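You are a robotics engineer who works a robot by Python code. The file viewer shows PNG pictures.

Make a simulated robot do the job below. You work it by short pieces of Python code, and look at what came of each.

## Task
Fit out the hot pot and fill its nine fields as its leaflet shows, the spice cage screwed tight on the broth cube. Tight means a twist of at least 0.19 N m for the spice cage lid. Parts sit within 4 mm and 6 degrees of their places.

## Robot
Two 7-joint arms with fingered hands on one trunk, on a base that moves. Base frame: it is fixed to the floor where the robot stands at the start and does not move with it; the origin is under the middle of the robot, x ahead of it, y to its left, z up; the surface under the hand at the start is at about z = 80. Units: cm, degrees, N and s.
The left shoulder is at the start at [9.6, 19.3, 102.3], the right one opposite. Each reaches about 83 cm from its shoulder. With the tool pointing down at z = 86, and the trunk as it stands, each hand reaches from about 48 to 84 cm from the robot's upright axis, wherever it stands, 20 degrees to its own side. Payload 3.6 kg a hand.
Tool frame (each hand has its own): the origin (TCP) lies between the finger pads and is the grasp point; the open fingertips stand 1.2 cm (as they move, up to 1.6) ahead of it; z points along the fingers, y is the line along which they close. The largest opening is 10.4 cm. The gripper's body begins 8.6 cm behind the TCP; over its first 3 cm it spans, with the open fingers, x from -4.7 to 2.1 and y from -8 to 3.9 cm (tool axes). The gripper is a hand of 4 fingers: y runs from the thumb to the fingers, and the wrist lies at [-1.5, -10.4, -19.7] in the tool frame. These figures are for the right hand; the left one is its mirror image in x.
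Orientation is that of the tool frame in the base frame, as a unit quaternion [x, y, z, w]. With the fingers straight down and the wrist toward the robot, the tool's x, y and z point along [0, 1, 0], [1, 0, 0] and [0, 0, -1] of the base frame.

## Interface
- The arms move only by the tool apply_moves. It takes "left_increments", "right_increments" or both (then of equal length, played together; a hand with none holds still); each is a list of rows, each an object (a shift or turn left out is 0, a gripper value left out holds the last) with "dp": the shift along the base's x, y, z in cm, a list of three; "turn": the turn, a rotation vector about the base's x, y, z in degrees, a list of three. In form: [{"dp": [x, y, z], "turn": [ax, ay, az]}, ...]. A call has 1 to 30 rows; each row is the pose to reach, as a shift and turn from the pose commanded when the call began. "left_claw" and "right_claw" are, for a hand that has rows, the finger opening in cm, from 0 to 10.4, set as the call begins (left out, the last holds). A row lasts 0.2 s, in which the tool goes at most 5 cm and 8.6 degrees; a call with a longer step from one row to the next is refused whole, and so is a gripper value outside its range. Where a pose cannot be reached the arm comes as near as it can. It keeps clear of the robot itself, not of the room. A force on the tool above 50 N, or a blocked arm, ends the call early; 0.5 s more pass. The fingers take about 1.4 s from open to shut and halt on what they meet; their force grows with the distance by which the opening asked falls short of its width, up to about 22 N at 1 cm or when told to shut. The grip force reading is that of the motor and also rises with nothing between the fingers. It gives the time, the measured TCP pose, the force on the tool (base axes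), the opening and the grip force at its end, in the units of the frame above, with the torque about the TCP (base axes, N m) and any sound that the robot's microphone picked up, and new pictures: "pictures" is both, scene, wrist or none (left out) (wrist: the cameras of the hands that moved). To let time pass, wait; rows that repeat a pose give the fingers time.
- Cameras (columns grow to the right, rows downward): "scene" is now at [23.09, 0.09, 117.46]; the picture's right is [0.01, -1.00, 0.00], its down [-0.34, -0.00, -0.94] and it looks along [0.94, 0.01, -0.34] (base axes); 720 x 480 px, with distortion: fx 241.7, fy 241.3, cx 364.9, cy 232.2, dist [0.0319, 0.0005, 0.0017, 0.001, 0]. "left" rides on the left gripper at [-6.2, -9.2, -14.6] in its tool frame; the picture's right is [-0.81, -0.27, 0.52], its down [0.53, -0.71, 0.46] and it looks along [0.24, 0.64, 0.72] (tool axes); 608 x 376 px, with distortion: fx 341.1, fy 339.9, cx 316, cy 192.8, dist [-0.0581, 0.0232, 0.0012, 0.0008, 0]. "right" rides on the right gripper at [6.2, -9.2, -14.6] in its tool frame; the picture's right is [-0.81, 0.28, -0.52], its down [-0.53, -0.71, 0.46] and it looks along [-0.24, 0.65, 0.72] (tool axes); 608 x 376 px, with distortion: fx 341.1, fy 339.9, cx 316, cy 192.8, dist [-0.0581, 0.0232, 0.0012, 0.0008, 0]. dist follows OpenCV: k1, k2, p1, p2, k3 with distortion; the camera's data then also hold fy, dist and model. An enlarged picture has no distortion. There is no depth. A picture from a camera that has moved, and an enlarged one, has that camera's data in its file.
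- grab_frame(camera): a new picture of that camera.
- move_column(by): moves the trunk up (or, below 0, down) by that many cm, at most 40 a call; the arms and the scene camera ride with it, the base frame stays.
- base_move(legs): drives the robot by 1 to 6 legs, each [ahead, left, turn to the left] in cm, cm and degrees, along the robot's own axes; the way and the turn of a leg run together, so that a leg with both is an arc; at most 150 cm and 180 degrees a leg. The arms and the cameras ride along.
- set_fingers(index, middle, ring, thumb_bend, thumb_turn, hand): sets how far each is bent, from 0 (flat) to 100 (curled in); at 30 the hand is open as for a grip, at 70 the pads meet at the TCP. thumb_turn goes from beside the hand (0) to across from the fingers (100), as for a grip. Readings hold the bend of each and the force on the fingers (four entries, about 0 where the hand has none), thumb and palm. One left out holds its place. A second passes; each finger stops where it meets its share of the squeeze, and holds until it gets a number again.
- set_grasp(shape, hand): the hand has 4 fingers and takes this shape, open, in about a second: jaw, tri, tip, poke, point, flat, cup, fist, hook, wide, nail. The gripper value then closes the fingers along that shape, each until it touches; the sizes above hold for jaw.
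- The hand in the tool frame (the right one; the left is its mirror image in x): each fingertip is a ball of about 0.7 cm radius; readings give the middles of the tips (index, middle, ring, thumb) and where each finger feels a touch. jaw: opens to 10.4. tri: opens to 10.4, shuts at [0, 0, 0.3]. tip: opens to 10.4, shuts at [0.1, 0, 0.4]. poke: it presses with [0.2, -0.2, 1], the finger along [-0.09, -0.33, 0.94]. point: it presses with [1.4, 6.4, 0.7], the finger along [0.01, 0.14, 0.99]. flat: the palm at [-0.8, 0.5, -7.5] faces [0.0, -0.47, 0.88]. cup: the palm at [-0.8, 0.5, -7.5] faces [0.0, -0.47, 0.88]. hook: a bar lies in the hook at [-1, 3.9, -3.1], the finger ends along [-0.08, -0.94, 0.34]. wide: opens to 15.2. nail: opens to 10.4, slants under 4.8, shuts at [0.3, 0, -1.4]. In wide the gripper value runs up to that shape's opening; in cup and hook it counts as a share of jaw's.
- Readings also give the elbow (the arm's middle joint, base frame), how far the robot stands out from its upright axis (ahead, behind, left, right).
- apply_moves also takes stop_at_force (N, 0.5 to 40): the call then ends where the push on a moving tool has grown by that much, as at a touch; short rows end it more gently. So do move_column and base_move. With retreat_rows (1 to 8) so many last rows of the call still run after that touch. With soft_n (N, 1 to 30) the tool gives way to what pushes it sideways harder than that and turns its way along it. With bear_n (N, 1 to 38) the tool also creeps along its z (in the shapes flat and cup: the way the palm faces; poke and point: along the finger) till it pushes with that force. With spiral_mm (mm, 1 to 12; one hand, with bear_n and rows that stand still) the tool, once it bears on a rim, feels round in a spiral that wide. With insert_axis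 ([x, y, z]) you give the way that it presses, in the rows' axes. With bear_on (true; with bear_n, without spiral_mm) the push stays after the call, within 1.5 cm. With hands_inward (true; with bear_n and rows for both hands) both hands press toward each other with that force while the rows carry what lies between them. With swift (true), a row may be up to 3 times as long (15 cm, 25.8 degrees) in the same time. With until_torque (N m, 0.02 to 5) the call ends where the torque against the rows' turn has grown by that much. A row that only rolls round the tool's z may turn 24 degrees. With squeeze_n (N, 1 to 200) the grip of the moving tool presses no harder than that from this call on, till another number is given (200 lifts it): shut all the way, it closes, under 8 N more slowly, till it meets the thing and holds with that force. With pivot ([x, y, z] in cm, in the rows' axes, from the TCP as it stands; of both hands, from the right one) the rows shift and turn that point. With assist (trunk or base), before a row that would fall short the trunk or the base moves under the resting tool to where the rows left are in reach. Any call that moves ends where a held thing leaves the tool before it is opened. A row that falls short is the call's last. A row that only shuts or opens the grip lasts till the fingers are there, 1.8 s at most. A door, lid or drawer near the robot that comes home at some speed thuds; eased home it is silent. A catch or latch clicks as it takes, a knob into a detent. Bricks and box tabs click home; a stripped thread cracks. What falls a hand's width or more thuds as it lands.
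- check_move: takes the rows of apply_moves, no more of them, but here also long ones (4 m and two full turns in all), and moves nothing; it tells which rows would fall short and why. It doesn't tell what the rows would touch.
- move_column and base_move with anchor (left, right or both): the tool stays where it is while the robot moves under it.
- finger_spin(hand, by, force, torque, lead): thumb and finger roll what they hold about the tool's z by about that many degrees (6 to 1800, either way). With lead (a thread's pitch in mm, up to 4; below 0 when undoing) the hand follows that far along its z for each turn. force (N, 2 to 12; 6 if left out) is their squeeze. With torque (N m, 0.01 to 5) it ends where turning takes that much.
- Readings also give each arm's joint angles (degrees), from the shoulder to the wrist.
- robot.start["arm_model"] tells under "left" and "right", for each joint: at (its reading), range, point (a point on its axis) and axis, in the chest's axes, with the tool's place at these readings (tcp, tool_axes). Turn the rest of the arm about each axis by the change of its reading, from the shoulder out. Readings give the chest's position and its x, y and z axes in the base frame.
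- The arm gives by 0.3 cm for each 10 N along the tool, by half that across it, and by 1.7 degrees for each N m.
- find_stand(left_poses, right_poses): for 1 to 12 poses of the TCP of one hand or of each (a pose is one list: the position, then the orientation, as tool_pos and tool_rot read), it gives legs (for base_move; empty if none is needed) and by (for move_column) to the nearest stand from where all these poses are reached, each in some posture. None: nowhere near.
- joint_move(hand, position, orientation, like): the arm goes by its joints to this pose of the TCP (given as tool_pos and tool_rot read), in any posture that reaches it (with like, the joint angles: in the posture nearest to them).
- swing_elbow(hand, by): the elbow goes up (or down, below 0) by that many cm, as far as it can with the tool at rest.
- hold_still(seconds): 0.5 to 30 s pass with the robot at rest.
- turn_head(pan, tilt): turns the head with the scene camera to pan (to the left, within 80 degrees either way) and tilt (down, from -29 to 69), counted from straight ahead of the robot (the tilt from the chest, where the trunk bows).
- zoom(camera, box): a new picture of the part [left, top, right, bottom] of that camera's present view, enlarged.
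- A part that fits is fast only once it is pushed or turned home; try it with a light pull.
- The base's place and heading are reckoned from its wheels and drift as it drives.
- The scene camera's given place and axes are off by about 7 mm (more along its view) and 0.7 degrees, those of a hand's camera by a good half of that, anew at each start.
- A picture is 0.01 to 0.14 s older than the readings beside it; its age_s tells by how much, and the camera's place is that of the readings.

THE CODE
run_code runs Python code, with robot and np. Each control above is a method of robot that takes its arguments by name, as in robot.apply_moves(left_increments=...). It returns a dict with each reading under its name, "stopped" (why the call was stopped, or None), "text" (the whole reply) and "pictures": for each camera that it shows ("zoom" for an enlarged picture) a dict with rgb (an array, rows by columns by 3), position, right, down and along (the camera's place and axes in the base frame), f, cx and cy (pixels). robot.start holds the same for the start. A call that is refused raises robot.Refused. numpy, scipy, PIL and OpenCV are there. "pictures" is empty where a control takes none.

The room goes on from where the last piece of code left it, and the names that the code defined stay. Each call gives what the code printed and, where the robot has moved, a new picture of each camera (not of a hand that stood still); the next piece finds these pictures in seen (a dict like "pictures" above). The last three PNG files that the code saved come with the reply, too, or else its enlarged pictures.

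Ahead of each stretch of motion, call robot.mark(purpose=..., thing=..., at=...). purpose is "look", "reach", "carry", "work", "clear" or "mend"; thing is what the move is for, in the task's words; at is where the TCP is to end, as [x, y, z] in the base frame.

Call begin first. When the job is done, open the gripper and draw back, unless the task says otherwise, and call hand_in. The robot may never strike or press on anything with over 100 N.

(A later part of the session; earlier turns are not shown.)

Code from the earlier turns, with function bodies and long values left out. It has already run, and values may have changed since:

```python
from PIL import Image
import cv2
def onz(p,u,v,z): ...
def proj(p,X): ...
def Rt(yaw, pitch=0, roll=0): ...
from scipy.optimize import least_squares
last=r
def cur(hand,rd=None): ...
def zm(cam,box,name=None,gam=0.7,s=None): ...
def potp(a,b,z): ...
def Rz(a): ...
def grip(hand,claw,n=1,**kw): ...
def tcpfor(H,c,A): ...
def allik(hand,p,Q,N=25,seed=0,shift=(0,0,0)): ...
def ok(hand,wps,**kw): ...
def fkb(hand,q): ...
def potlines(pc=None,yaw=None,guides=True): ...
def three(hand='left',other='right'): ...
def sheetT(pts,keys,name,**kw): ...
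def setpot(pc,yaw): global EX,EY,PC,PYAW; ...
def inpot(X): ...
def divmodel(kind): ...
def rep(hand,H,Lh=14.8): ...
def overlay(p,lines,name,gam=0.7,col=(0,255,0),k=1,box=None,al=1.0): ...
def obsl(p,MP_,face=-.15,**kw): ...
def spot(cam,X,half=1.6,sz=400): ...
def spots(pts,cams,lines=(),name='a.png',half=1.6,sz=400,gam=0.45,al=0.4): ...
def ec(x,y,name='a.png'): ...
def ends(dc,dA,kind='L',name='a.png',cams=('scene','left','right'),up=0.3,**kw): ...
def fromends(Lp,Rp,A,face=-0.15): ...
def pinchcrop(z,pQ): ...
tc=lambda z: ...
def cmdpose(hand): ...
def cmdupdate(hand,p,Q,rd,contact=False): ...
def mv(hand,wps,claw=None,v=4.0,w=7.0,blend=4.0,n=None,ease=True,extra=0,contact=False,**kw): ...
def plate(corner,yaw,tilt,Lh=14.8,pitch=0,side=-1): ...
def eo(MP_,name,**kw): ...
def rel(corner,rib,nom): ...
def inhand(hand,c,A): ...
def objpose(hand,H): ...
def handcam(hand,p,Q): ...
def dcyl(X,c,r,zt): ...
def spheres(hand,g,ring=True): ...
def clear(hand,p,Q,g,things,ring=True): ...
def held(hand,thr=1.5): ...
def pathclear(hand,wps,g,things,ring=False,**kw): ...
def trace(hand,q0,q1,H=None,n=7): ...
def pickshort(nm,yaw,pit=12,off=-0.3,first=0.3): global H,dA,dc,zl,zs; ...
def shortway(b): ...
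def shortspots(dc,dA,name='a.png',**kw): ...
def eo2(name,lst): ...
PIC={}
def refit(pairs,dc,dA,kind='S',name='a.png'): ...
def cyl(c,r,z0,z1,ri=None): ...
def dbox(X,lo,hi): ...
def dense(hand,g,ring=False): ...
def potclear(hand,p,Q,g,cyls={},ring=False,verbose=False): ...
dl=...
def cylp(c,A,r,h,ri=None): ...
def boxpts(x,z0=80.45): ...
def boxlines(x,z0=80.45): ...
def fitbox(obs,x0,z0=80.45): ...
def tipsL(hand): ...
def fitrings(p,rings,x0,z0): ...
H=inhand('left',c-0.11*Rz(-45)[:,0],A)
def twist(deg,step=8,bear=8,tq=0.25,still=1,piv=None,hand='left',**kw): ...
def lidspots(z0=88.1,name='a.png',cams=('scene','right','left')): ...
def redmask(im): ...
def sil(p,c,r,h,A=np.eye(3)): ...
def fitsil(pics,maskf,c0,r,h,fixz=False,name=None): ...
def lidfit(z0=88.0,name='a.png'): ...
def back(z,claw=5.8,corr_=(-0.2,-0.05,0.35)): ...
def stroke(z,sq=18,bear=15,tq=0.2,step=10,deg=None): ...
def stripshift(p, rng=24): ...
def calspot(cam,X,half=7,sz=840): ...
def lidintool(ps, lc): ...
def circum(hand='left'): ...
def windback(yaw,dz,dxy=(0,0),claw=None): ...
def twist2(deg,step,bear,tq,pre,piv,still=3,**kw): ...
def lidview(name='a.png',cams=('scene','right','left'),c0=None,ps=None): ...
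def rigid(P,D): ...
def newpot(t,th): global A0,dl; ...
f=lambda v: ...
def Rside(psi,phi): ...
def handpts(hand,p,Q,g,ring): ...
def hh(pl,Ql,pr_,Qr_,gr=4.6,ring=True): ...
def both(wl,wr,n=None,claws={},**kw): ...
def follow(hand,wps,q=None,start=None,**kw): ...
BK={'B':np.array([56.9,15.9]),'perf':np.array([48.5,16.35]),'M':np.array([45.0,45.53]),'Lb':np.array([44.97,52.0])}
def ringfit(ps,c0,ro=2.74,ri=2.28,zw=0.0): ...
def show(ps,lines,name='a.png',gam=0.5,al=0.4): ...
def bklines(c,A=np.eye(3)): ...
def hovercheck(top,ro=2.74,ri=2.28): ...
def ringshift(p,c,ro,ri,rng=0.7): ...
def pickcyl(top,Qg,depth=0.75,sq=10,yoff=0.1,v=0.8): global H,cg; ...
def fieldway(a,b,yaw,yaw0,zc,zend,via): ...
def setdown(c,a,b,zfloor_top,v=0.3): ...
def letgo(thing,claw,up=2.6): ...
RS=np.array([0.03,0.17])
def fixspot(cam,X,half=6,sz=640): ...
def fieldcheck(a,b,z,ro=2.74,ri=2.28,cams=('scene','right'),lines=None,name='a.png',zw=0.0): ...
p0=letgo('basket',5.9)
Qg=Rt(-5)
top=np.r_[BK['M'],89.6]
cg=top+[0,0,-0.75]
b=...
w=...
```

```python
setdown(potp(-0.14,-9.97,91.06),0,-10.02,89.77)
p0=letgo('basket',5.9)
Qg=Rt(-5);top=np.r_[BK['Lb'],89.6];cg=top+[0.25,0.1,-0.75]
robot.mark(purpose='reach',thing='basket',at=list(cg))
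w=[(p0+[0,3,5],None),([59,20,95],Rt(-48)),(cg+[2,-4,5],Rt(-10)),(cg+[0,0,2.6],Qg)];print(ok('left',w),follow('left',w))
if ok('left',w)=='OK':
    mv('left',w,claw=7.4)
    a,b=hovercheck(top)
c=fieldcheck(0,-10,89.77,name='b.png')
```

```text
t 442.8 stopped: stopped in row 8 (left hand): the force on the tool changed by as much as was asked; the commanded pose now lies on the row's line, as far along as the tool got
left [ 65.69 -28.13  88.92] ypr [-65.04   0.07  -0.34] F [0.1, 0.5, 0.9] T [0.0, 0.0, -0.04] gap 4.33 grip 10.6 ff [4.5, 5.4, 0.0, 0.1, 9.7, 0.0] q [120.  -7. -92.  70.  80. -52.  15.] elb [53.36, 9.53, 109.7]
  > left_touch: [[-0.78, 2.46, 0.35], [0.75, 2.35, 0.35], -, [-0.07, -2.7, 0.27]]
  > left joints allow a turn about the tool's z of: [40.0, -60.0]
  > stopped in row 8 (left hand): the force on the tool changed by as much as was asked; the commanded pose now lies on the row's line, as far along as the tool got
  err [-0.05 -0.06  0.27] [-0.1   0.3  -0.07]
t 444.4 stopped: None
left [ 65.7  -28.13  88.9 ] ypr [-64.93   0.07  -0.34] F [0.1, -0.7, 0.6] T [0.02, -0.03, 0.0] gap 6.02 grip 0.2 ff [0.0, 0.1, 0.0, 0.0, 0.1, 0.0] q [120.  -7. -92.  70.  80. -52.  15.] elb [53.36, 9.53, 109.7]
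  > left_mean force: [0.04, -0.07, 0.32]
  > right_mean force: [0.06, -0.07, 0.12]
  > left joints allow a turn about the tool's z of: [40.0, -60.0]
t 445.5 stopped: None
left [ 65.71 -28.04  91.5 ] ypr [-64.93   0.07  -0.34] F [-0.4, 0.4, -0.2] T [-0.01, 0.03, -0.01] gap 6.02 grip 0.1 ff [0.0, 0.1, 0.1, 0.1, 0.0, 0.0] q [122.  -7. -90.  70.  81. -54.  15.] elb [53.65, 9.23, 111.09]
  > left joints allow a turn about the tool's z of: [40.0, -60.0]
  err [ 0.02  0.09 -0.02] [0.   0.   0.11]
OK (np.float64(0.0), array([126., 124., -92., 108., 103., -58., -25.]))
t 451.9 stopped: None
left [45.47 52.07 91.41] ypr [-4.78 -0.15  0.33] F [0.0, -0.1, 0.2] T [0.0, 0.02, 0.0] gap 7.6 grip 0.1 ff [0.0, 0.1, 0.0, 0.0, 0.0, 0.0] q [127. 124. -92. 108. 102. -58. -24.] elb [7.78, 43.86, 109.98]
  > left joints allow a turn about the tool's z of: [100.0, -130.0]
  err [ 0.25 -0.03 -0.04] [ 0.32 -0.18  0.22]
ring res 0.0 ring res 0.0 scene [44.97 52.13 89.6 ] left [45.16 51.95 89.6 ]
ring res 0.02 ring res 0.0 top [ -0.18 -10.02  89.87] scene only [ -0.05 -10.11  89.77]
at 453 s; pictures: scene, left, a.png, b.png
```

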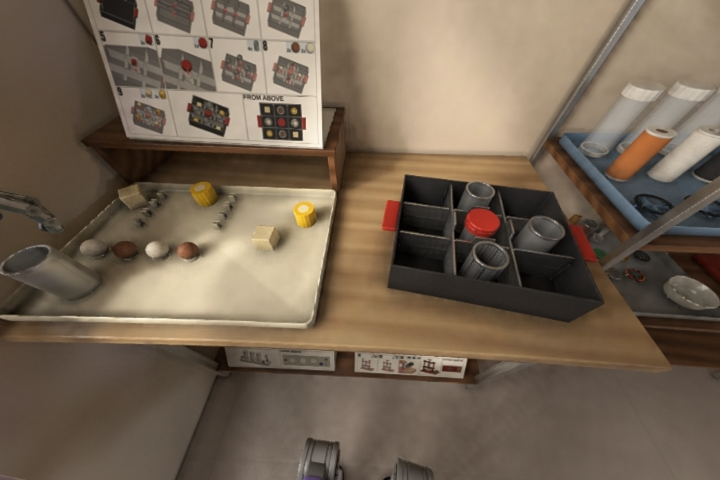

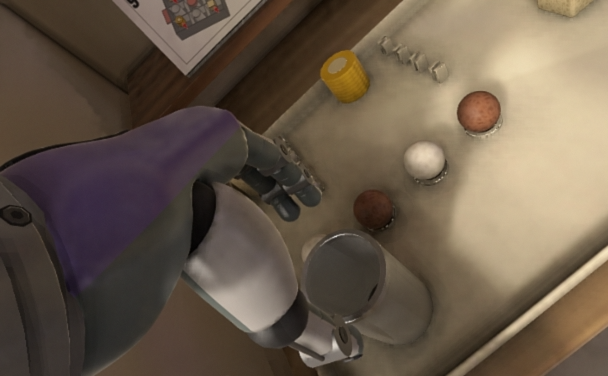

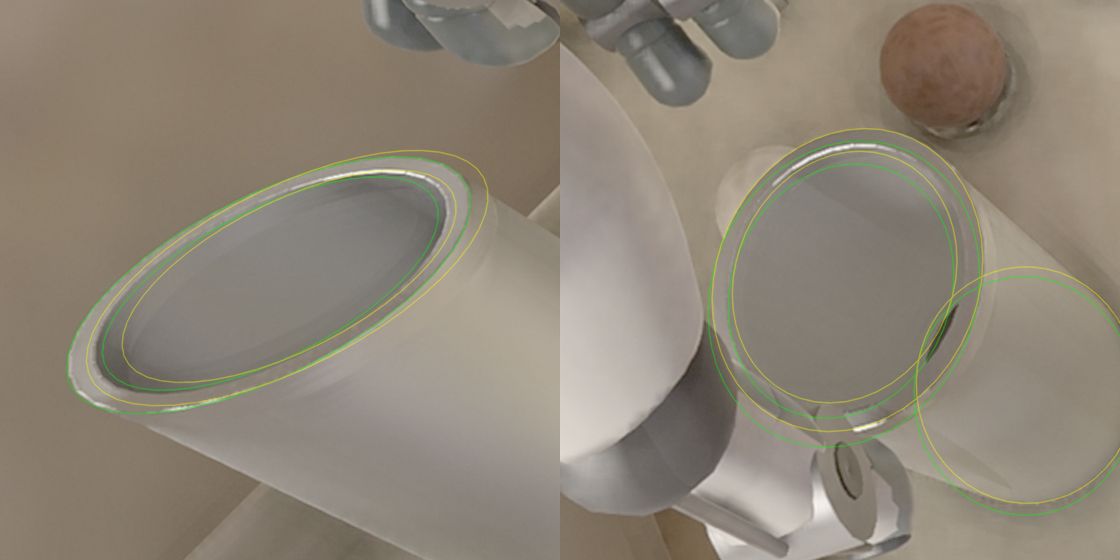

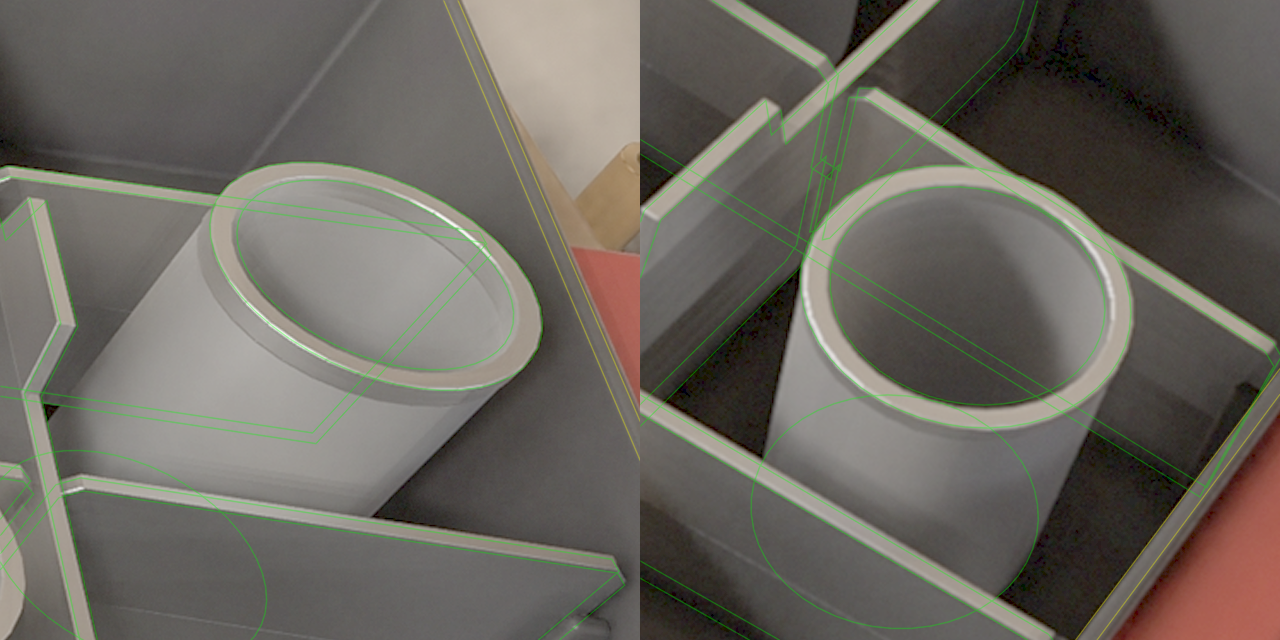

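```python
PIC['l_Lb']=zm('left',[250,0,608,260],s=3.5)
if pickcyl(b,Qg):
    robot.mark(purpose='carry',thing='basket',at=list(potp(0,10,89)))
    w,Ac=fieldway(0,10,-55,-5,100.6,91.0,[(cg+[0,-0.2,3],None),(cg+[2.5,-3,8.0],None),([60,20,99.8],Rt(-42))])
    print(ok('left',w),follow('left',w))
    if ok('left',w)=='OK':
        mv('left',w,v=3.6,w=6,blend=2.5)
        c=fieldcheck(0,10,91.0)
```

```text
t 459.1 stopped: None
left [45.43 52.03 89.  ] ypr [-4.78 -0.06  0.41] F [-0.1, -0.1, -0.9] T [-0.01, -0.01, 0.03] gap 7.6 grip 0.1 ff [0.0, 0.1, 0.0, 0.1, 0.0, 0.0] q [126. 124. -96. 108. 102. -54. -26.] elb [7.96, 43.76, 109.59]
  > left joints allow a turn about the tool's z of: [120.0, -140.0]
  err [0.17 0.08 0.15] [ 0.4  -0.1   0.22]
t 461.1 stopped: None
left [45.45 52.03 89.03] ypr [-4.78 -0.06  0.41] F [-0.7, -0.2, -0.4] T [-0.01, -0.02, 0.0] gap 4.5 grip 9.5 ff [2.7, 4.0, 0.1, 0.0, 7.3, 0.1] q [126. 124. -96. 108. 102. -54. -26.] elb [7.96, 43.76, 109.59]
  > left_mean force: [0.07, 0.1, -0.08]
  > left_touch: [[-0.85, 2.16, 0.37], [0.63, 2.01, 0.51], -, [0.0, -3.1, 0.31]]
  > right_mean force: [-0.11, 0.1, -0.17]
  > left joints allow a turn about the tool's z of: [120.0, -140.0]
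[[-0.92, 2.7, 0.41], [0.78, 2.54, 0.42], [2.52, -0.69, -5.67], [-0.04, -3.64, 0.36]] (array([-0.36, -0.45]), np.float64(3.202711732704104), np.float64(0.39666666666666667))
H [-0.02 -0.14 -0.71]
OK (np.float64(0.0), array([119.,  29., -88., 105.,  72., -57.,  25.]))
t 467.5 stopped: None
left [66.07 -8.28 90.13] ypr [-54.83   0.04   0.25] F [1.2, 0.4, -0.2] T [0.0, -0.03, 0.02] gap 4.2 grip 10.1 ff [4.6, 6.0, 0.0, 0.0, 10.4, 0.1] q [118.  29. -88. 105.  71. -57.  26.] elb [51.42, 28.43, 109.81]
  > left_touch: [[-0.83, 2.05, 0.39], [0.6, 1.98, 0.37], -, [0.01, -3.11, 0.28]]
  > left joints allow a turn about the tool's z of: [130.0, -170.0]
  err [-0.04 -0.24 -0.16] [ 0.13 -0.09  0.11]
ring res 0.0 ring res 0.0 top [-0.52 10.11 91.  ] scene only [-0.52 10.11 91.  ]
at 468 s; pictures: scene, left, a.png
```

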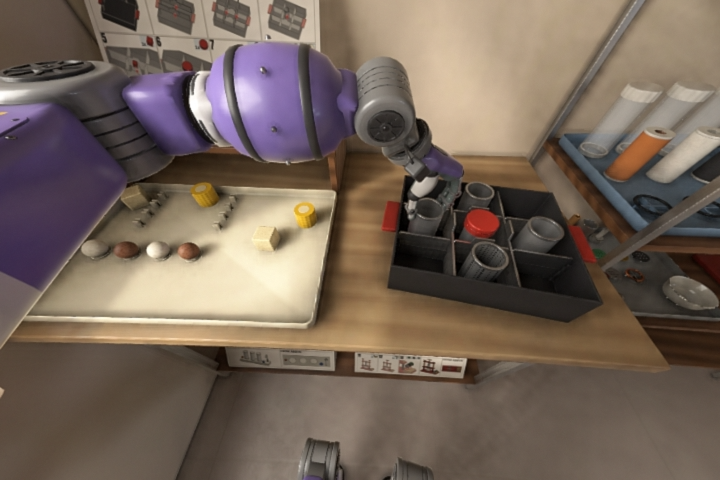

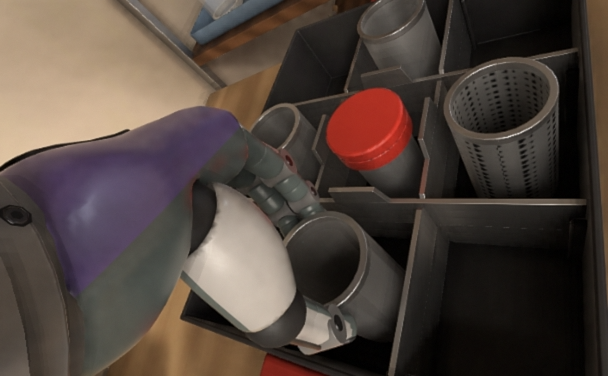

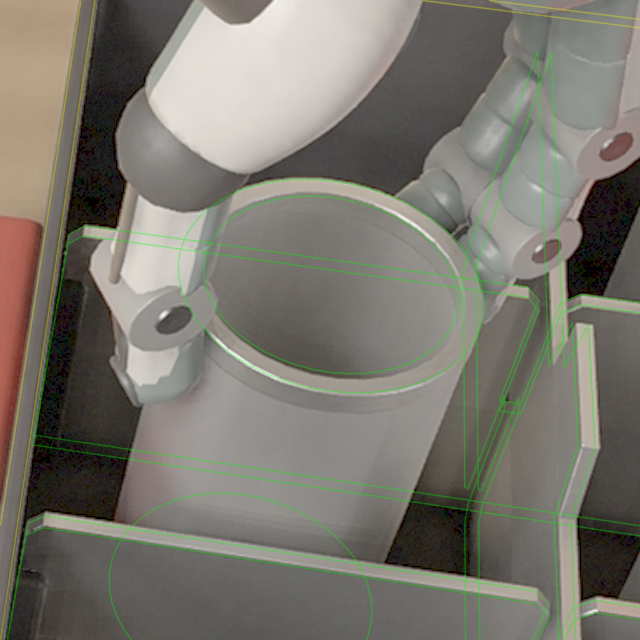

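```python
ps=[fixspot('scene',potp(0,10,89.5)),calspot('left',potp(-1,8,88.5),7,700)]
c=ringfit(ps,potp(-0.4,10.1,90.9));print(inpot(c),cur('left')[0][2]+0.71)
print(inpot(ringfit(ps[1:],potp(-0.4,10.1,90.9),zw=5)),inpot(ringfit(ps[:1],potp(-0.4,10.1,90.9),zw=5)))
Image.fromarray(np.hstack([overlay(p,bklines(c)+dl+potlines(guides=False),None,gam=0.45,al=0.35)[:640] for p in ps])).save('a.png')
```

```text
left shift cm [-0.12 -0.27]
ring res 0.0 [-0.97 10.21 91.51] 90.83999999999999
ring res 0.0 ring res 0.0 [-0.54 10.07 90.9 ] [-0.32 10.1  90.9 ]
at 470 s; pictures: a.png
```

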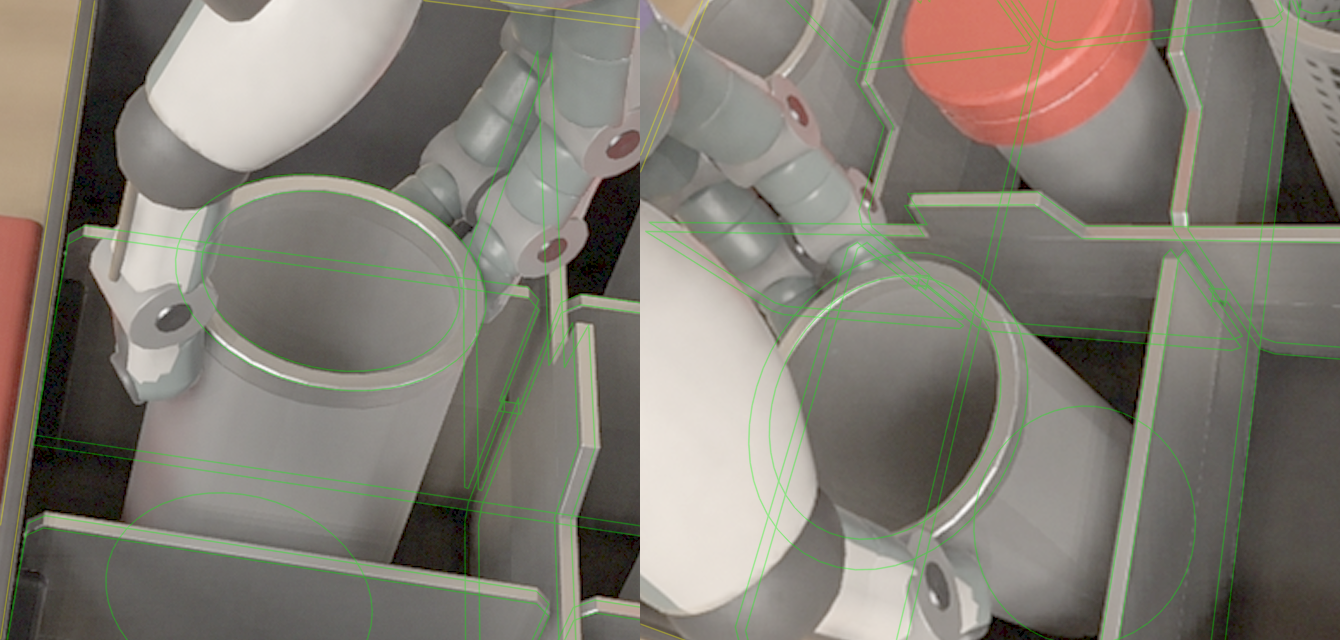

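```python
setdown(potp(-0.42,10.1,90.9),0,10.02,89.77)
c=fieldcheck(0,10,89.77,cams=('scene',))
def ballfit(p,c0,r=1.65):
    return None
pb=zm('scene',[70,225,215,275],'b.png',s=9);PIC['s_balls']=pb
```

```text
t 474.5 stopped: stopped in row 8 (left hand): the force on the tool changed by as much as was asked; the commanded pose now lies on the row's line, as far along as the tool got
left [66.47 -8.02 88.97] ypr [-54.83   0.04   0.25] F [-0.3, 0.5, 1.9] T [0.0, 0.0, -0.01] gap 4.36 grip 9.9 ff [4.8, 5.4, 0.1, 0.0, 10.6, 0.1] q [116.  28. -88. 104.  70. -56.  25.] elb [51.52, 28.11, 108.77]
  > left_touch: [[-0.87, 2.21, 0.39], [0.69, 1.88, 0.35], -, [0.07, -3.1, 0.27]]
  > left joints allow a turn about the tool's z of: [120.0, -170.0]
  > stopped in row 8 (left hand): the force on the tool changed by as much as was asked; the commanded pose now lies on the row's line, as far along as the tool got
  err [-0.05  0.16  0.14] [ 0.11 -0.07  0.09]
ring res 0.0 ring res 0.0 top [ 0.01 10.22 89.77] scene only [ 0.01 10.22 89.77]
at 476 s; pictures: scene, left, a.png, b.png
```

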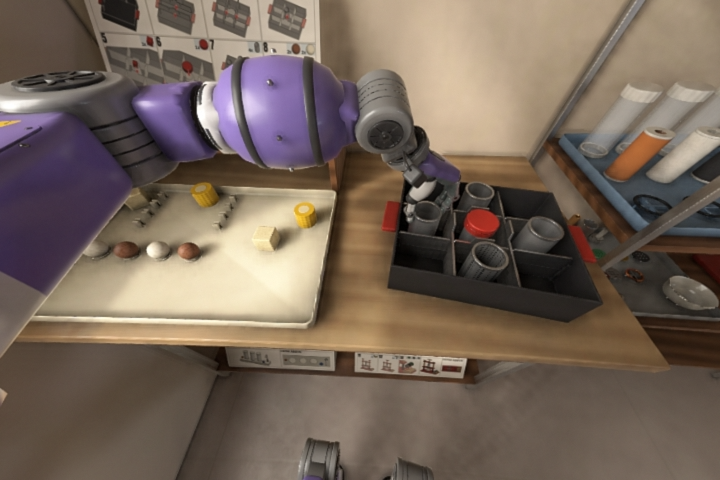

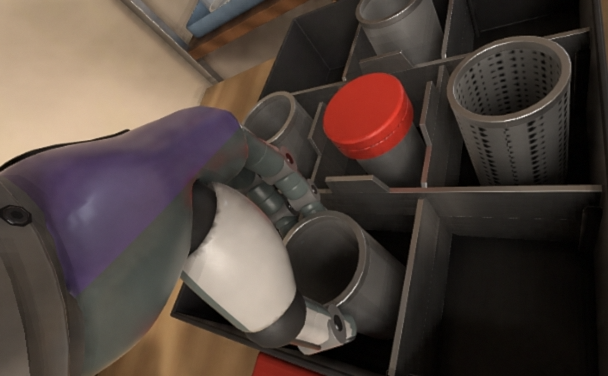

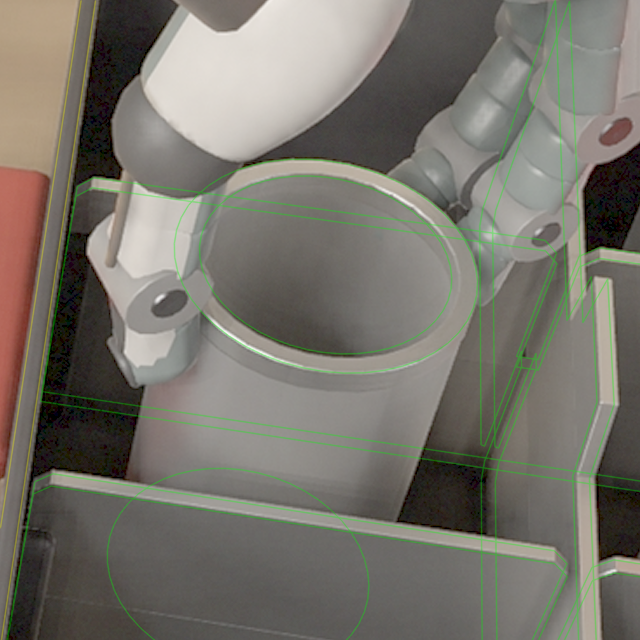

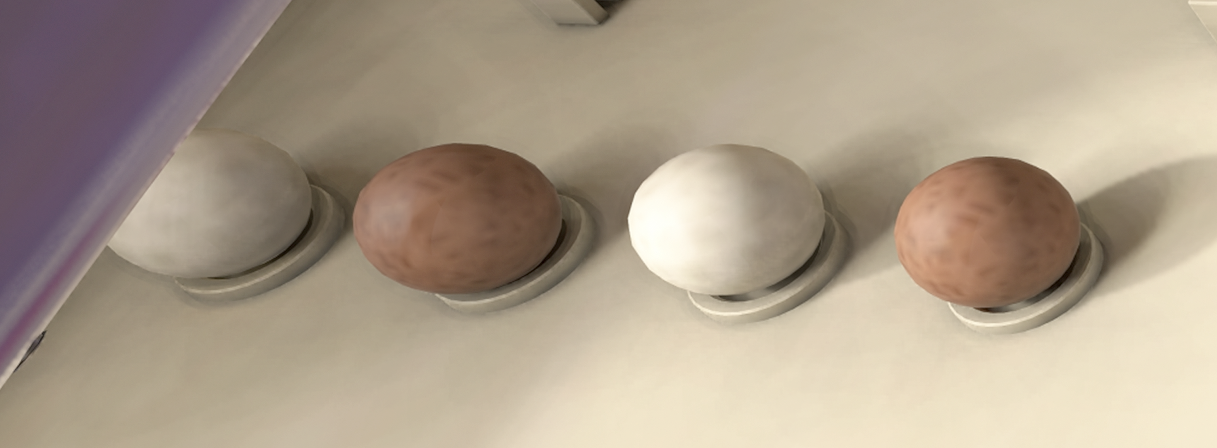

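```python
print('clips',[onz(PIC['s_tray'],u,v,82.4) for u,v in((962,270),(990,270),(992,222),(1020,222))])
BL={'A':np.array([54.2,37.42,82.12]),'B':np.array([53.57,43.36,82.12]),'C':np.array([52.55,49.25,82.12]),'D':np.array([51.88,55.21,82.12])}
def ballshift(p,c,r,rng=0.6):
    d=c-p['position'];L_=np.linalg.norm(d);d=d/L_;u=np.cross(d,[0,0,1.]);u/=np.linalg.norm(u);v=np.cross(d,u)
    t=np.linspace(0,2*np.pi,91);X=c-d*r*r/L_+r*np.sqrt(1-(r/L_)**2)*(np.cos(t)[:,None]*u+np.sin(t)[:,None]*v)
    M=np.zeros(p['rgb'].shape[:2],np.uint8);cv2.fillPoly(M,[np.round(proj(p,X)*16).astype(np.int32)],255,cv2.LINE_AA,4)
    k=float(p['f']/L_);n=int(rng*k);m=cv2.GaussianBlur(M.astype(np.float32)/255,(0,0),k*0.025)
    def ten(a,cap):
        x,y=cv2.Sobel(a,cv2.CV_32F,1,0),cv2.Sobel(a,cv2.CV_32F,0,1);mag=np.hypot(x,y)+1e-6;w=np.minimum(mag,cap)/mag**2;return ((x*x-y*y)*w).astype(np.float32),(2*x*y*w).astype(np.float32)
    T=ten(m,9);r_=0
    for ch in(0,2):
        g=cv2.GaussianBlur(np.log(p['rgb'][...,ch].astype(np.float32)+8),(0,0),k*0.025)
        r_=r_+sum(cv2.matchTemplate(cv2.copyMakeBorder(a,n,n,n,n,cv2.BORDER_CONSTANT,0),b,cv2.TM_CCORR) for a,b in zip(ten(g,0.2*50/k),T))
    j,i=np.unravel_index(r_.argmax(),r_.shape);return proj(p,c)[0]+[i-n,j-n],k,X
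def ballfit(ps,c0,r=1.65,zw=5):
    ob=[ballshift(p,c0,r) for p in ps]
    f=lambda x:np.r_[np.concatenate([(proj(p,x)[0]-o[0])/o[1] for p,o in zip(ps,ob)]),zw*(x[2]-c0[2])]
    return least_squares(f,c0).x
def ballcheck(c0,cams=('scene','left'),name='a.png'):
    ps=[fixspot(cam,c0,4.5,520) for cam in cams];ps=[p for p in ps if p is not None];cs_=[ballfit([p],c0) for p in ps];print(cs_)
    Image.fromarray(np.hstack([overlay(p,[ballshift(p,c,1.65)[2]],None,gam=0.55,al=0.5) for p,c in zip(ps,cs_)])).save(name);return cs_
def toball(nm,p0,yaw):
    global Qg,cg
    Qg=Rt(yaw,4);cg=BL[nm]+[0.15,0,0.3]
    robot.mark(purpose='reach',thing='ball',at=list(cg))
    w=[(p0+[-0.5,3,5.5],None),([61,18,94.5],Rt(-38)),(cg+[1,-3,8],Qg),(cg+[0,0,3.4],None)];print(ok('left',w),follow('left',w))
    if ok('left',w)=='OK':
        mv('left',w,claw=4.9);return ballcheck(BL[nm])
p0=letgo('basket',6.0)
cb=toball('A',p0,-8)
c=fieldcheck(0,10,89.77,cams=('scene',),name='b.png')
```

```text
clips [array([61.37, 36.69, 82.4 ]), array([61.59, 35.49, 82.4 ]), array([64.26, 36.99, 82.4 ]), array([64.48, 35.75, 82.4 ])]
t 477.7 stopped: None
left [66.47 -8.02 88.95] ypr [-54.83   0.04   0.25] F [1.1, -0.2, -0.1] T [0.02, -0.01, 0.0] gap 6.12 grip 0.1 ff [0.1, 0.1, 0.0, 0.1, 0.2, 0.0] q [116.  28. -88. 104.  70. -56.  25.] elb [51.35, 28.09, 109.02]
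  > left_mean force: [0.15, -0.04, 0.12]
  > right_mean force: [0.0, 0.15, 0.1]
  > left joints allow a turn about the tool's z of: [120.0, -170.0]
t 478.7 stopped: None
left [66.57 -8.14 91.72] ypr [-54.83   0.04   0.25] F [1.0, 0.5, -0.3] T [0.01, -0.04, 0.02] gap 6.08 grip 0.1 ff [0.0, 0.0, 0.0, 0.0, 0.1, 0.0] q [119.  28. -86. 104.  73. -59.  24.] elb [51.75, 28.66, 109.68]
  > left joints allow a turn about the tool's z of: [120.0, -170.0]
  err [ 0.1  -0.12  0.15] [0. 0. 0.]
OK (np.float64(0.0), array([112., 109., -96., 127.,  71., -36.,  18.]))
t 483.0 stopped: None
left [54.24 37.29 85.78] ypr [-8.11 -3.91 -0.21] F [-0.3, -0.2, 0.5] T [0.01, -0.01, 0.0] gap 4.82 grip 0.0 ff [0.0, 0.0, 0.1, 0.0, 0.0, 0.0] q [110. 109. -94. 126.  72. -35.  17.] elb [15.76, 46.57, 112.52]
  > left joints allow a turn about the tool's z of: [190.0, -140.0]
  err [-0.11 -0.13 -0.04] [-0.2   0.11 -0.12]
[array([54.31, 37.5 , 82.12]), array([54.33, 37.42, 82.12])]
ring res 0.0 ring res 0.0 top [ 0.01 10.22 89.77] scene only [ 0.01 10.22 89.77]
at 485 s; pictures: scene, left, a.png, b.png
```

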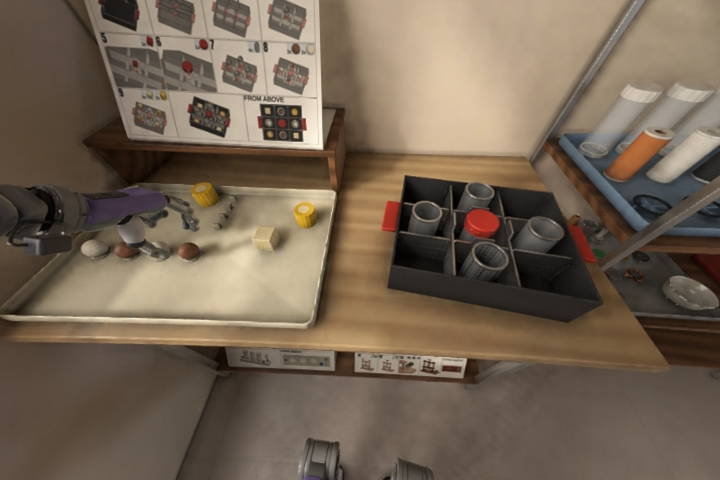

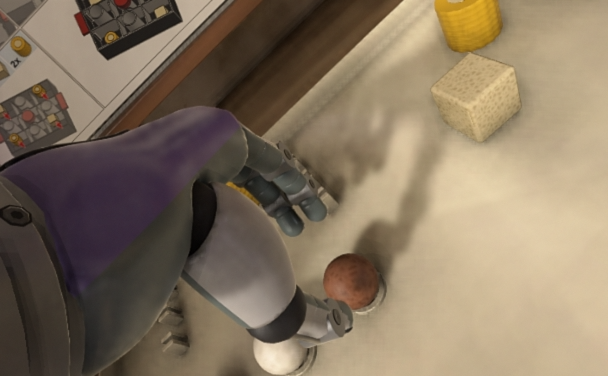

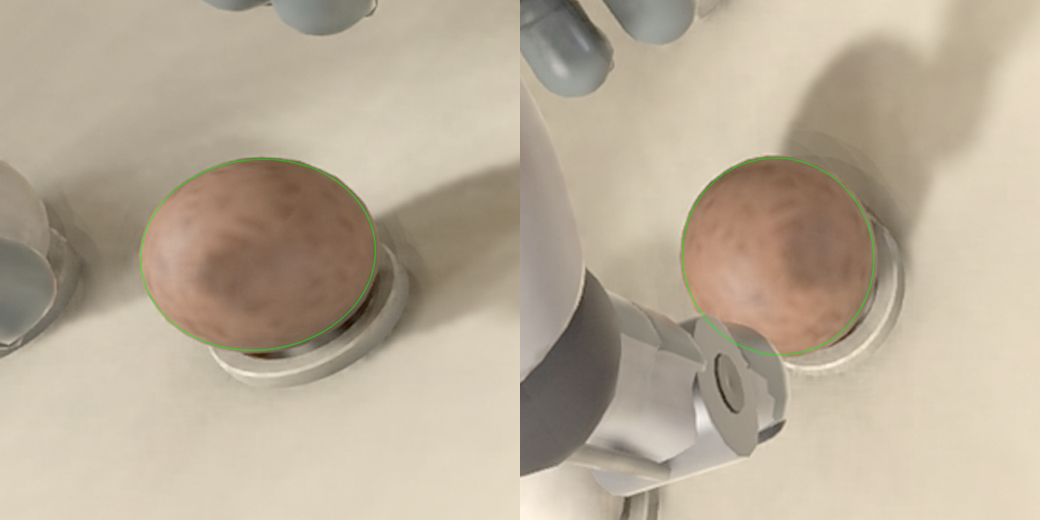

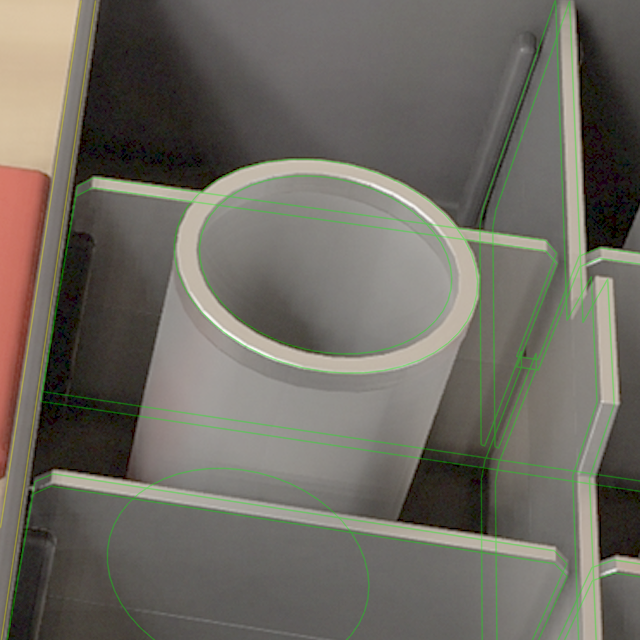

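```python
BP={'far':(8.07,0.06),'near':(-8.07,0.04),'right':(-0.1,-10.05),'left':(0.01,10.22)}
def carryball(cb,fld,yaw,yaw0):
    global H,cg,Ac
    cg=cb+[0,0,0.27]+0.08*Qg[:,1]*[1,1,0]
    mv('left',[(cg,Qg)],v=0.8,stop_at_force=4)
    if last['stopped'] and cur('left')[0][2]>cg[2]+0.25: return
    grip('left',0,2,squeeze_n=8)
    if not held('left',5): grip('left',0,1)
    print(last['left_fingertips'],circum())
    if not held('left',3): return
    cc=circum()[0];H=(np.array([0,np.clip(cc[1],-0.5,0.3),0.3]),cmdpose('left')[1].T)
    a,b=BP[fld];robot.mark(purpose='carry',thing='ball',at=list(potp(a,b,91)))
    Ac=Rz(yaw-yaw0)
    w=[(cg+[0,0,3],None),(cg+[1.5,-4,10],None),([61.5,18,95.5],Rt(-38,4)),tcpfor(H,potp(a*0.9,b+3,95.3),Ac),tcpfor(H,potp(a,b,94),Ac),tcpfor(H,potp(a,b,91.9),Ac)]
    print(ok('left',w))
    if ok('left',w)!='OK': return
    mv('left',w,v=3.6,w=6,blend=2.5);print(last['left_fingertips'])
    c0=potp(a,b,91.9);ps=[p for p in(fixspot(cam,c0,5,560) for cam in('scene','right')) if p is not None]
    c=ballfit(ps,c0,zw=0.5 if len(ps)>1 else 5);print('ball',inpot(c),'basket',a,b)
    Image.fromarray(np.hstack([overlay(p,[ballshift(p,c,1.65)[2]]+bklines(potp(a,b,89.77))[1:],None,gam=0.5,al=0.4) for p in ps])).save('a.png');return c
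c=carryball(cb[1],'far',-60,-8)
```

```text
t 488.4 stopped: None
left [54.37 37.35 82.27] ypr [-7.94 -3.91 -0.22] F [0.3, 0.1, -0.1] T [0.01, 0.0, 0.01] gap 4.82 grip 0.1 ff [0.0, 0.0, 0.0, 0.0, 0.0, 0.0] q [ 109.  106. -100.  124.   64.  -30.   22.] elb [16.92, 46.76, 111.92]
  > left joints allow a turn about the tool's z of: [0.0, -140.0]
  err [-0.04 -0.05 -0.12] [-0.2   0.11  0.04]
t 490.2 stopped: None
left [54.37 37.35 82.27] ypr [-8.11 -3.83 -0.13] F [0.1, -1.3, 0.4] T [-0.02, 0.0, 0.03] gap 2.78 grip 5.6 ff [2.2, 1.4, 0.0, 0.0, 3.6, 0.1] q [ 109.  106. -100.  124.   64.  -30.   22.] elb [16.92, 46.76, 111.92]
  > left_mean force: [-0.18, -0.05, -0.07]
  > left_touch: [[-0.73, 1.4, 0.34], [0.68, 1.29, 0.3], -, [0.1, -1.81, 0.22]]
  > right_mean force: [0.17, 0.0, -0.08]
  > left joints allow a turn about the tool's z of: [0.0, -140.0]
t 491.0 stopped: None
left [54.37 37.34 82.27] ypr [-8.11 -3.83 -0.13] F [-0.6, 0.3, -0.1] T [-0.01, 0.0, 0.02] gap 2.62 grip 6.7 ff [3.0, 3.1, 0.0, 0.0, 5.9, 0.0] q [ 109.  106. -100.  124.   64.  -30.   22.] elb [16.92, 46.76, 111.92]
  > left_mean force: [0.04, -0.18, 0.0]
  > left_touch: [[-0.73, 1.34, 0.39], [0.6, 1.28, 0.4], -, [-0.02, -1.86, 0.34]]
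  > right_mean force: [-0.09, -0.08, 0.14]
  > left joints allow a turn about the tool's z of: [0.0, -140.0]
[[-0.83, 1.86, 0.36], [0.91, 1.67, 0.33], [2.5, -0.52, -6.42], [0.02, -2.54, 0.33]] (array([-0.19, -0.3 ]), np.float64(2.2518283269579173), np.float64(0.34))
OK
t 496.1 stopped: None
left [ 74.07 -18.23  91.97] ypr [-60.21  -4.28   0.05] F [0.0, -0.2, -0.7] T [0.0, -0.02, -0.01] gap 2.58 grip 8.4 ff [4.2, 3.6, 0.0, 0.1, 7.4, 0.0] q [117.   8. -83.  71.  81. -53.   4.] elb [54.34, 17.04, 109.12]
  > left_touch: [[-0.69, 1.37, 0.25], [0.57, 1.26, 0.27], -, [0.01, -1.99, 0.27]]
  > left joints allow a turn about the tool's z of: [40.0, -100.0]
  err [ 0.11  0.09 -0.25] [-0.21 -0.24 -0.21]
[[-0.83, 1.86, 0.36], [0.91, 1.67, 0.33], [2.56, -0.43, -6.52], [0.02, -2.54, 0.33]]
ball [ 8.19  0.26 91.91] basket 8.07 0.06
at 497 s; pictures: scene, left, a.png
```

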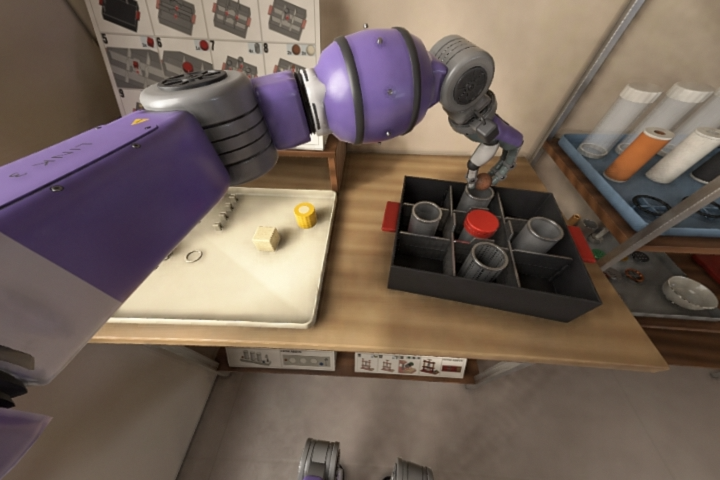

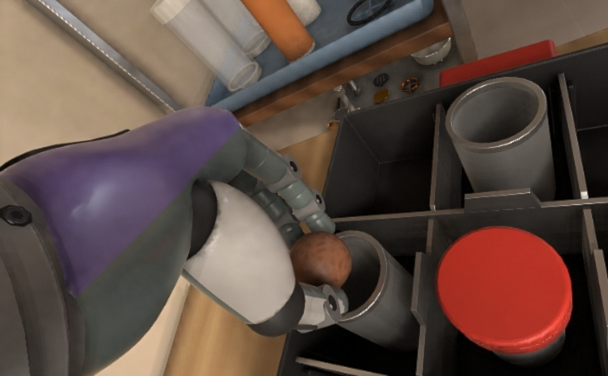

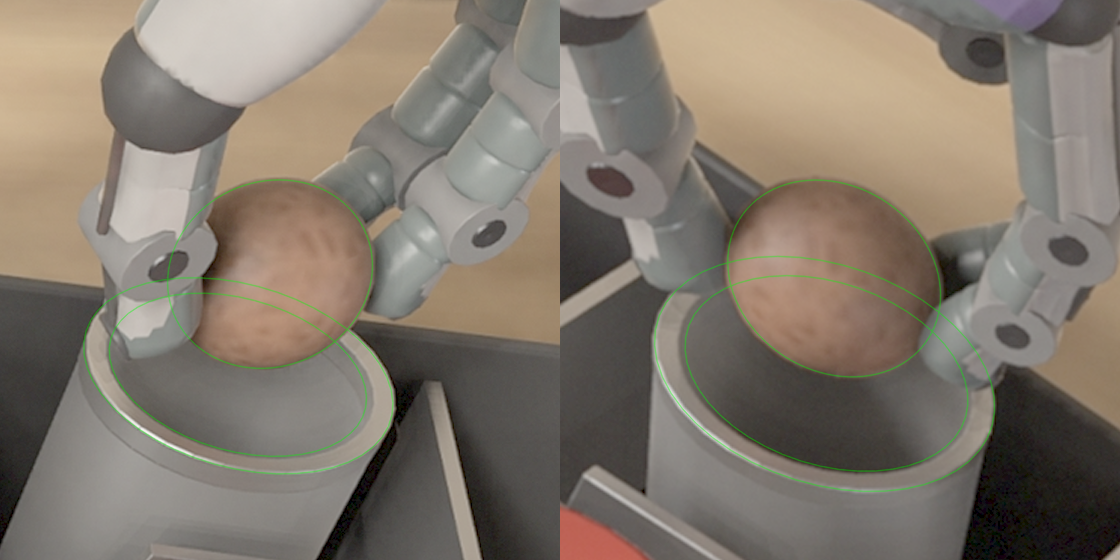

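```python
def dropball(c,fld):
    a,b=BP[fld];p,Q=cmdpose('left');d=potp(a,b,90.95)-c
    mv('left',[(p+d*[1,1,0.5],None),(p+d,None)],v=0.3,blend=0.1,squeeze_n=2)
    p0=cmdpose('left')[0]
    robot.mark(purpose='clear',thing='ball',at=list(p0))
    grip('left',3.9,1);print([l for l in last['text'].split('\n') if 'sound' in l.lower() or 'thud' in l.lower()]);return p0
def toball(nm,p0,yaw):
    global Qg,cg
    Qg=Rt(yaw,4);cg=BL[nm]+[0.15,0,0.3]
    robot.mark(purpose='reach',thing='ball',at=list(cg))
    w=[(p0+[0,0.3,2.0],None),(p0+[-1,5,3.8],None),([61,18,94.5],Rt(-38,4)),(cg+[1,-3,8],Qg),(cg+[0,0,3.4],None)];print(ok('left',w),follow('left',w))
    if ok('left',w)=='OK':
        mv('left',w,claw=4.9);return ballcheck(BL[nm])
p0=dropball(c,'far')
cb=toball('B',p0,0)
c=fieldcheck(8,0,89.77,name='b.png')
```

```text
t 500.0 stopped: None
left [ 74.01 -18.53  91.09] ypr [-60.32  -4.39   0.02] F [-0.1, 0.5, 0.2] T [0.01, 0.02, 0.0] gap 2.66 grip 2.2 ff [1.7, 1.4, 0.0, 0.0, 2.9, 0.0] q [117.   8. -85.  72.  81. -51.   5.] elb [53.99, 17.28, 109.28]
  > left_touch: [[-0.8, 1.29, 0.4], [0.61, 1.28, 0.44], -, [-0.15, -1.97, 0.3]]
  > left joints allow a turn about the tool's z of: [50.0, -100.0]
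  err [ 0.15 -0.04 -0.12] [-0.28 -0.22 -0.28]
t 501.5 stopped: None
left [ 74.   -18.55  91.11] ypr [-60.32  -4.39   0.02] F [0.4, 0.3, -0.8] T [0.02, 0.0, 0.0] gap 3.82 grip 0.1 ff [0.0, 0.0, 0.0, 0.0, 0.1, 0.1] q [117.   8. -85.  72.  81. -51.   5.] elb [53.99, 17.28, 109.28]
  > left_mean force: [0.15, 0.01, -0.07]
  > right_mean force: [-0.04, -0.16, 0.03]
  > left joints allow a turn about the tool's z of: [50.0, -100.0]
[]
OK (np.float64(0.0), array([112., 112., -97., 120.,  76., -35.,  14.]))
t 507.0 stopped: None
left [53.83 43.44 85.99] ypr [-0.08 -4.05  0.  ] F [0.5, 0.3, 0.0] T [0.02, 0.01, 0.01] gap 4.78 grip 0.0 ff [0.0, 0.1, 0.1, 0.1, 0.0, 0.0] q [111. 112. -96. 120.  76. -34.  15.] elb [14.04, 46.04, 112.7]
  > left joints allow a turn about the tool's z of: [190.0, -140.0]
  err [0.11 0.08 0.17] [ 0.   -0.05 -0.08]
[array([53.62, 43.46, 82.12]), array([53.73, 43.32, 82.12])]
ring res 0.0 ring res 0.0 top [ 7.95  0.07 89.87] scene only [ 8.08  0.03 89.77]
at 509 s; pictures: scene, left, a.png, b.png
```

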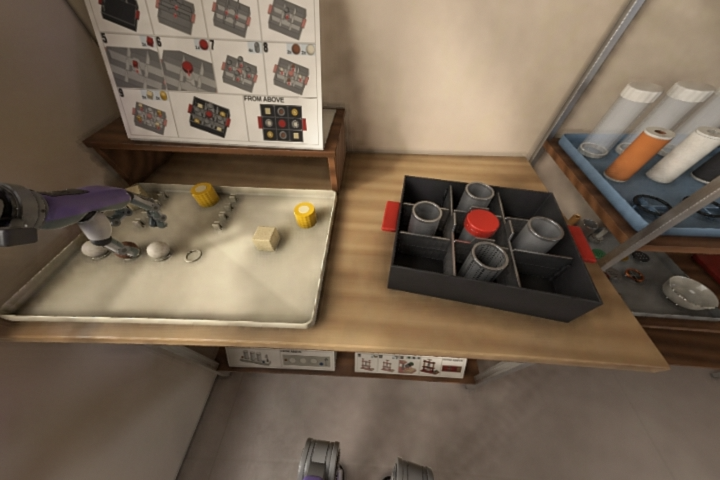

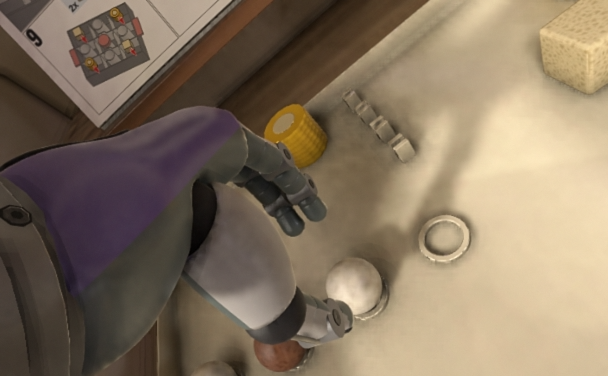

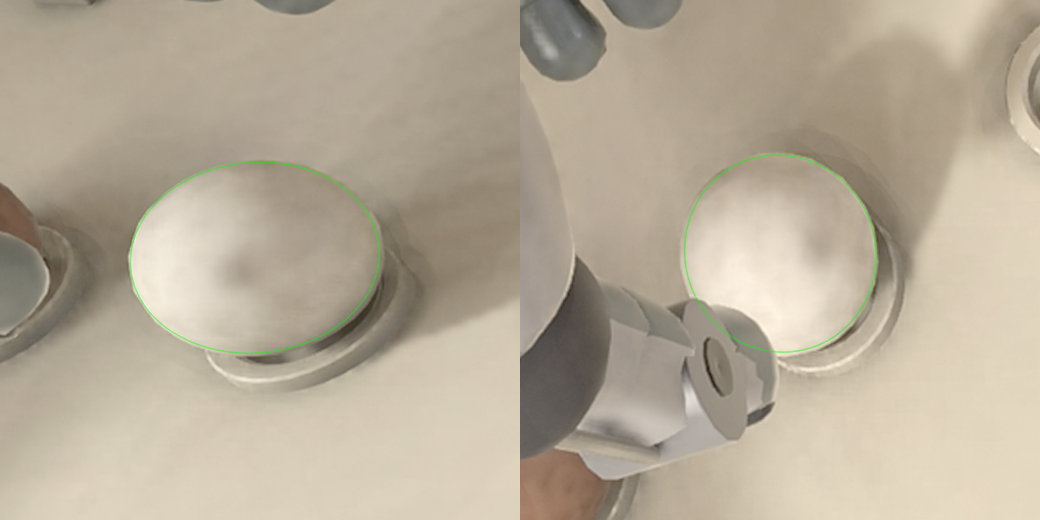

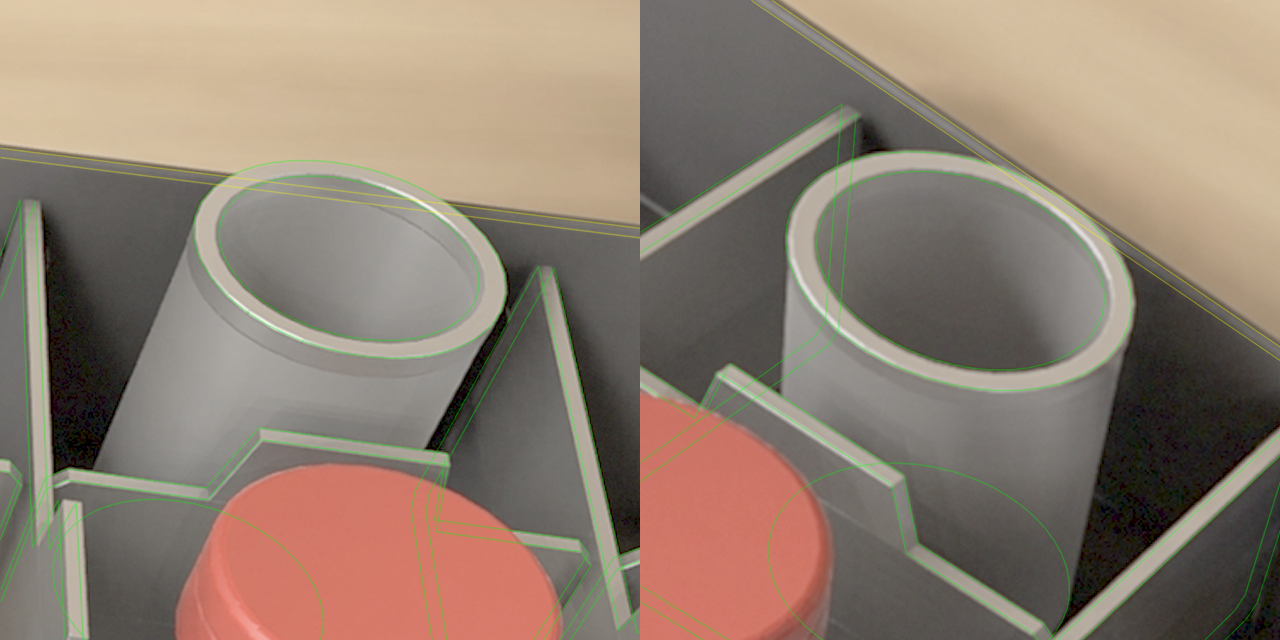

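```python
PIC['l_ballB']=zm('left',[250,0,608,260],s=3.5)
c=carryball(cb[1],'right',-62,0)
```

```text
t 515.1 stopped: None
left [53.75 43.26 82.34] ypr [-0.25 -4.05  0.17] F [-0.3, 0.3, -0.3] T [-0.01, 0.03, 0.02] gap 4.78 grip 0.0 ff [0.0, 0.0, 0.0, 0.1, 0.0, 0.1] q [ 109.  109. -101.  118.   69.  -28.   20.] elb [15.32, 46.52, 112.78]
  > left joints allow a turn about the tool's z of: [0.0, -140.0]
  err [-0.06 -0.06 -0.05] [ 0.17 -0.05 -0.24]
t 516.9 stopped: None
left [53.73 43.26 82.35] ypr [-0.09 -4.05  0.17] F [0.1, 0.2, 0.1] T [0.02, -0.02, 0.0] gap 2.66 grip 5.7 ff [1.3, 1.6, 0.1, 0.0, 2.8, 0.0] q [ 109.  109. -101.  118.   69.  -28.   20.] elb [15.32, 46.52, 112.78]
  > left_mean force: [-0.16, 0.18, 0.09]
  > left_touch: [[-0.72, 1.18, 0.36], [0.57, 1.09, 0.46], -, [0.02, -2.06, 0.28]]
  > right_mean force: [-0.24, -0.14, -0.09]
  > left joints allow a turn about the tool's z of: [0.0, -140.0]
t 517.8 stopped: None
left [53.73 43.26 82.34] ypr [-0.09 -4.05  0.17] F [-0.6, 1.1, -0.3] T [0.0, 0.0, 0.01] gap 2.65 grip 6.5 ff [3.4, 3.5, 0.0, 0.0, 7.0, 0.0] q [ 109.  109. -101.  118.   69.  -28.   20.] elb [15.32, 46.52, 112.78]
  > left_mean force: [0.22, -0.09, -0.18]
  > left_touch: [[-0.84, 1.12, 0.36], [0.57, 1.06, 0.26], -, [-0.03, -2.11, 0.31]]
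  > right_mean force: [-0.44, 0.42, -0.14]
  > left joints allow a turn about the tool's z of: [0.0, -140.0]
[[-0.96, 1.68, 0.37], [0.85, 1.53, 0.46], [2.51, -0.59, -6.39], [-0.11, -2.66, 0.3]] (array([-0.22, -0.43]), np.float64(2.233884038694552), np.float64(0.3766666666666667))
OK
t 523.7 stopped: None
left [ 65.4  -28.55  92.35] ypr [-62.08  -4.06  -0.3 ] F [0.2, 0.2, -0.5] T [0.0, 0.02, -0.01] gap 2.41 grip 8.0 ff [4.5, 4.1, 0.0, 0.0, 8.1, 0.0] q [122.  -4. -90.  76.  74. -52.  24.] elb [53.83, 10.91, 111.29]
  > left_touch: [[-0.68, 1.23, 0.41], [0.66, 1.11, 0.43], -, [-0.01, -2.05, 0.29]]
  > left joints allow a turn about the tool's z of: [50.0, -60.0]
  err [-0.19 -0.21  0.12] [-0.2   0.27 -0.06]
[[-0.75, 1.68, 0.4], [0.94, 1.54, 0.38], [2.47, -0.4, -6.59], [0.13, -2.64, 0.3]]
ball [ -0.28 -10.    92.06] basket -0.1 -10.05
at 524 s; pictures: scene, left, a.png
```

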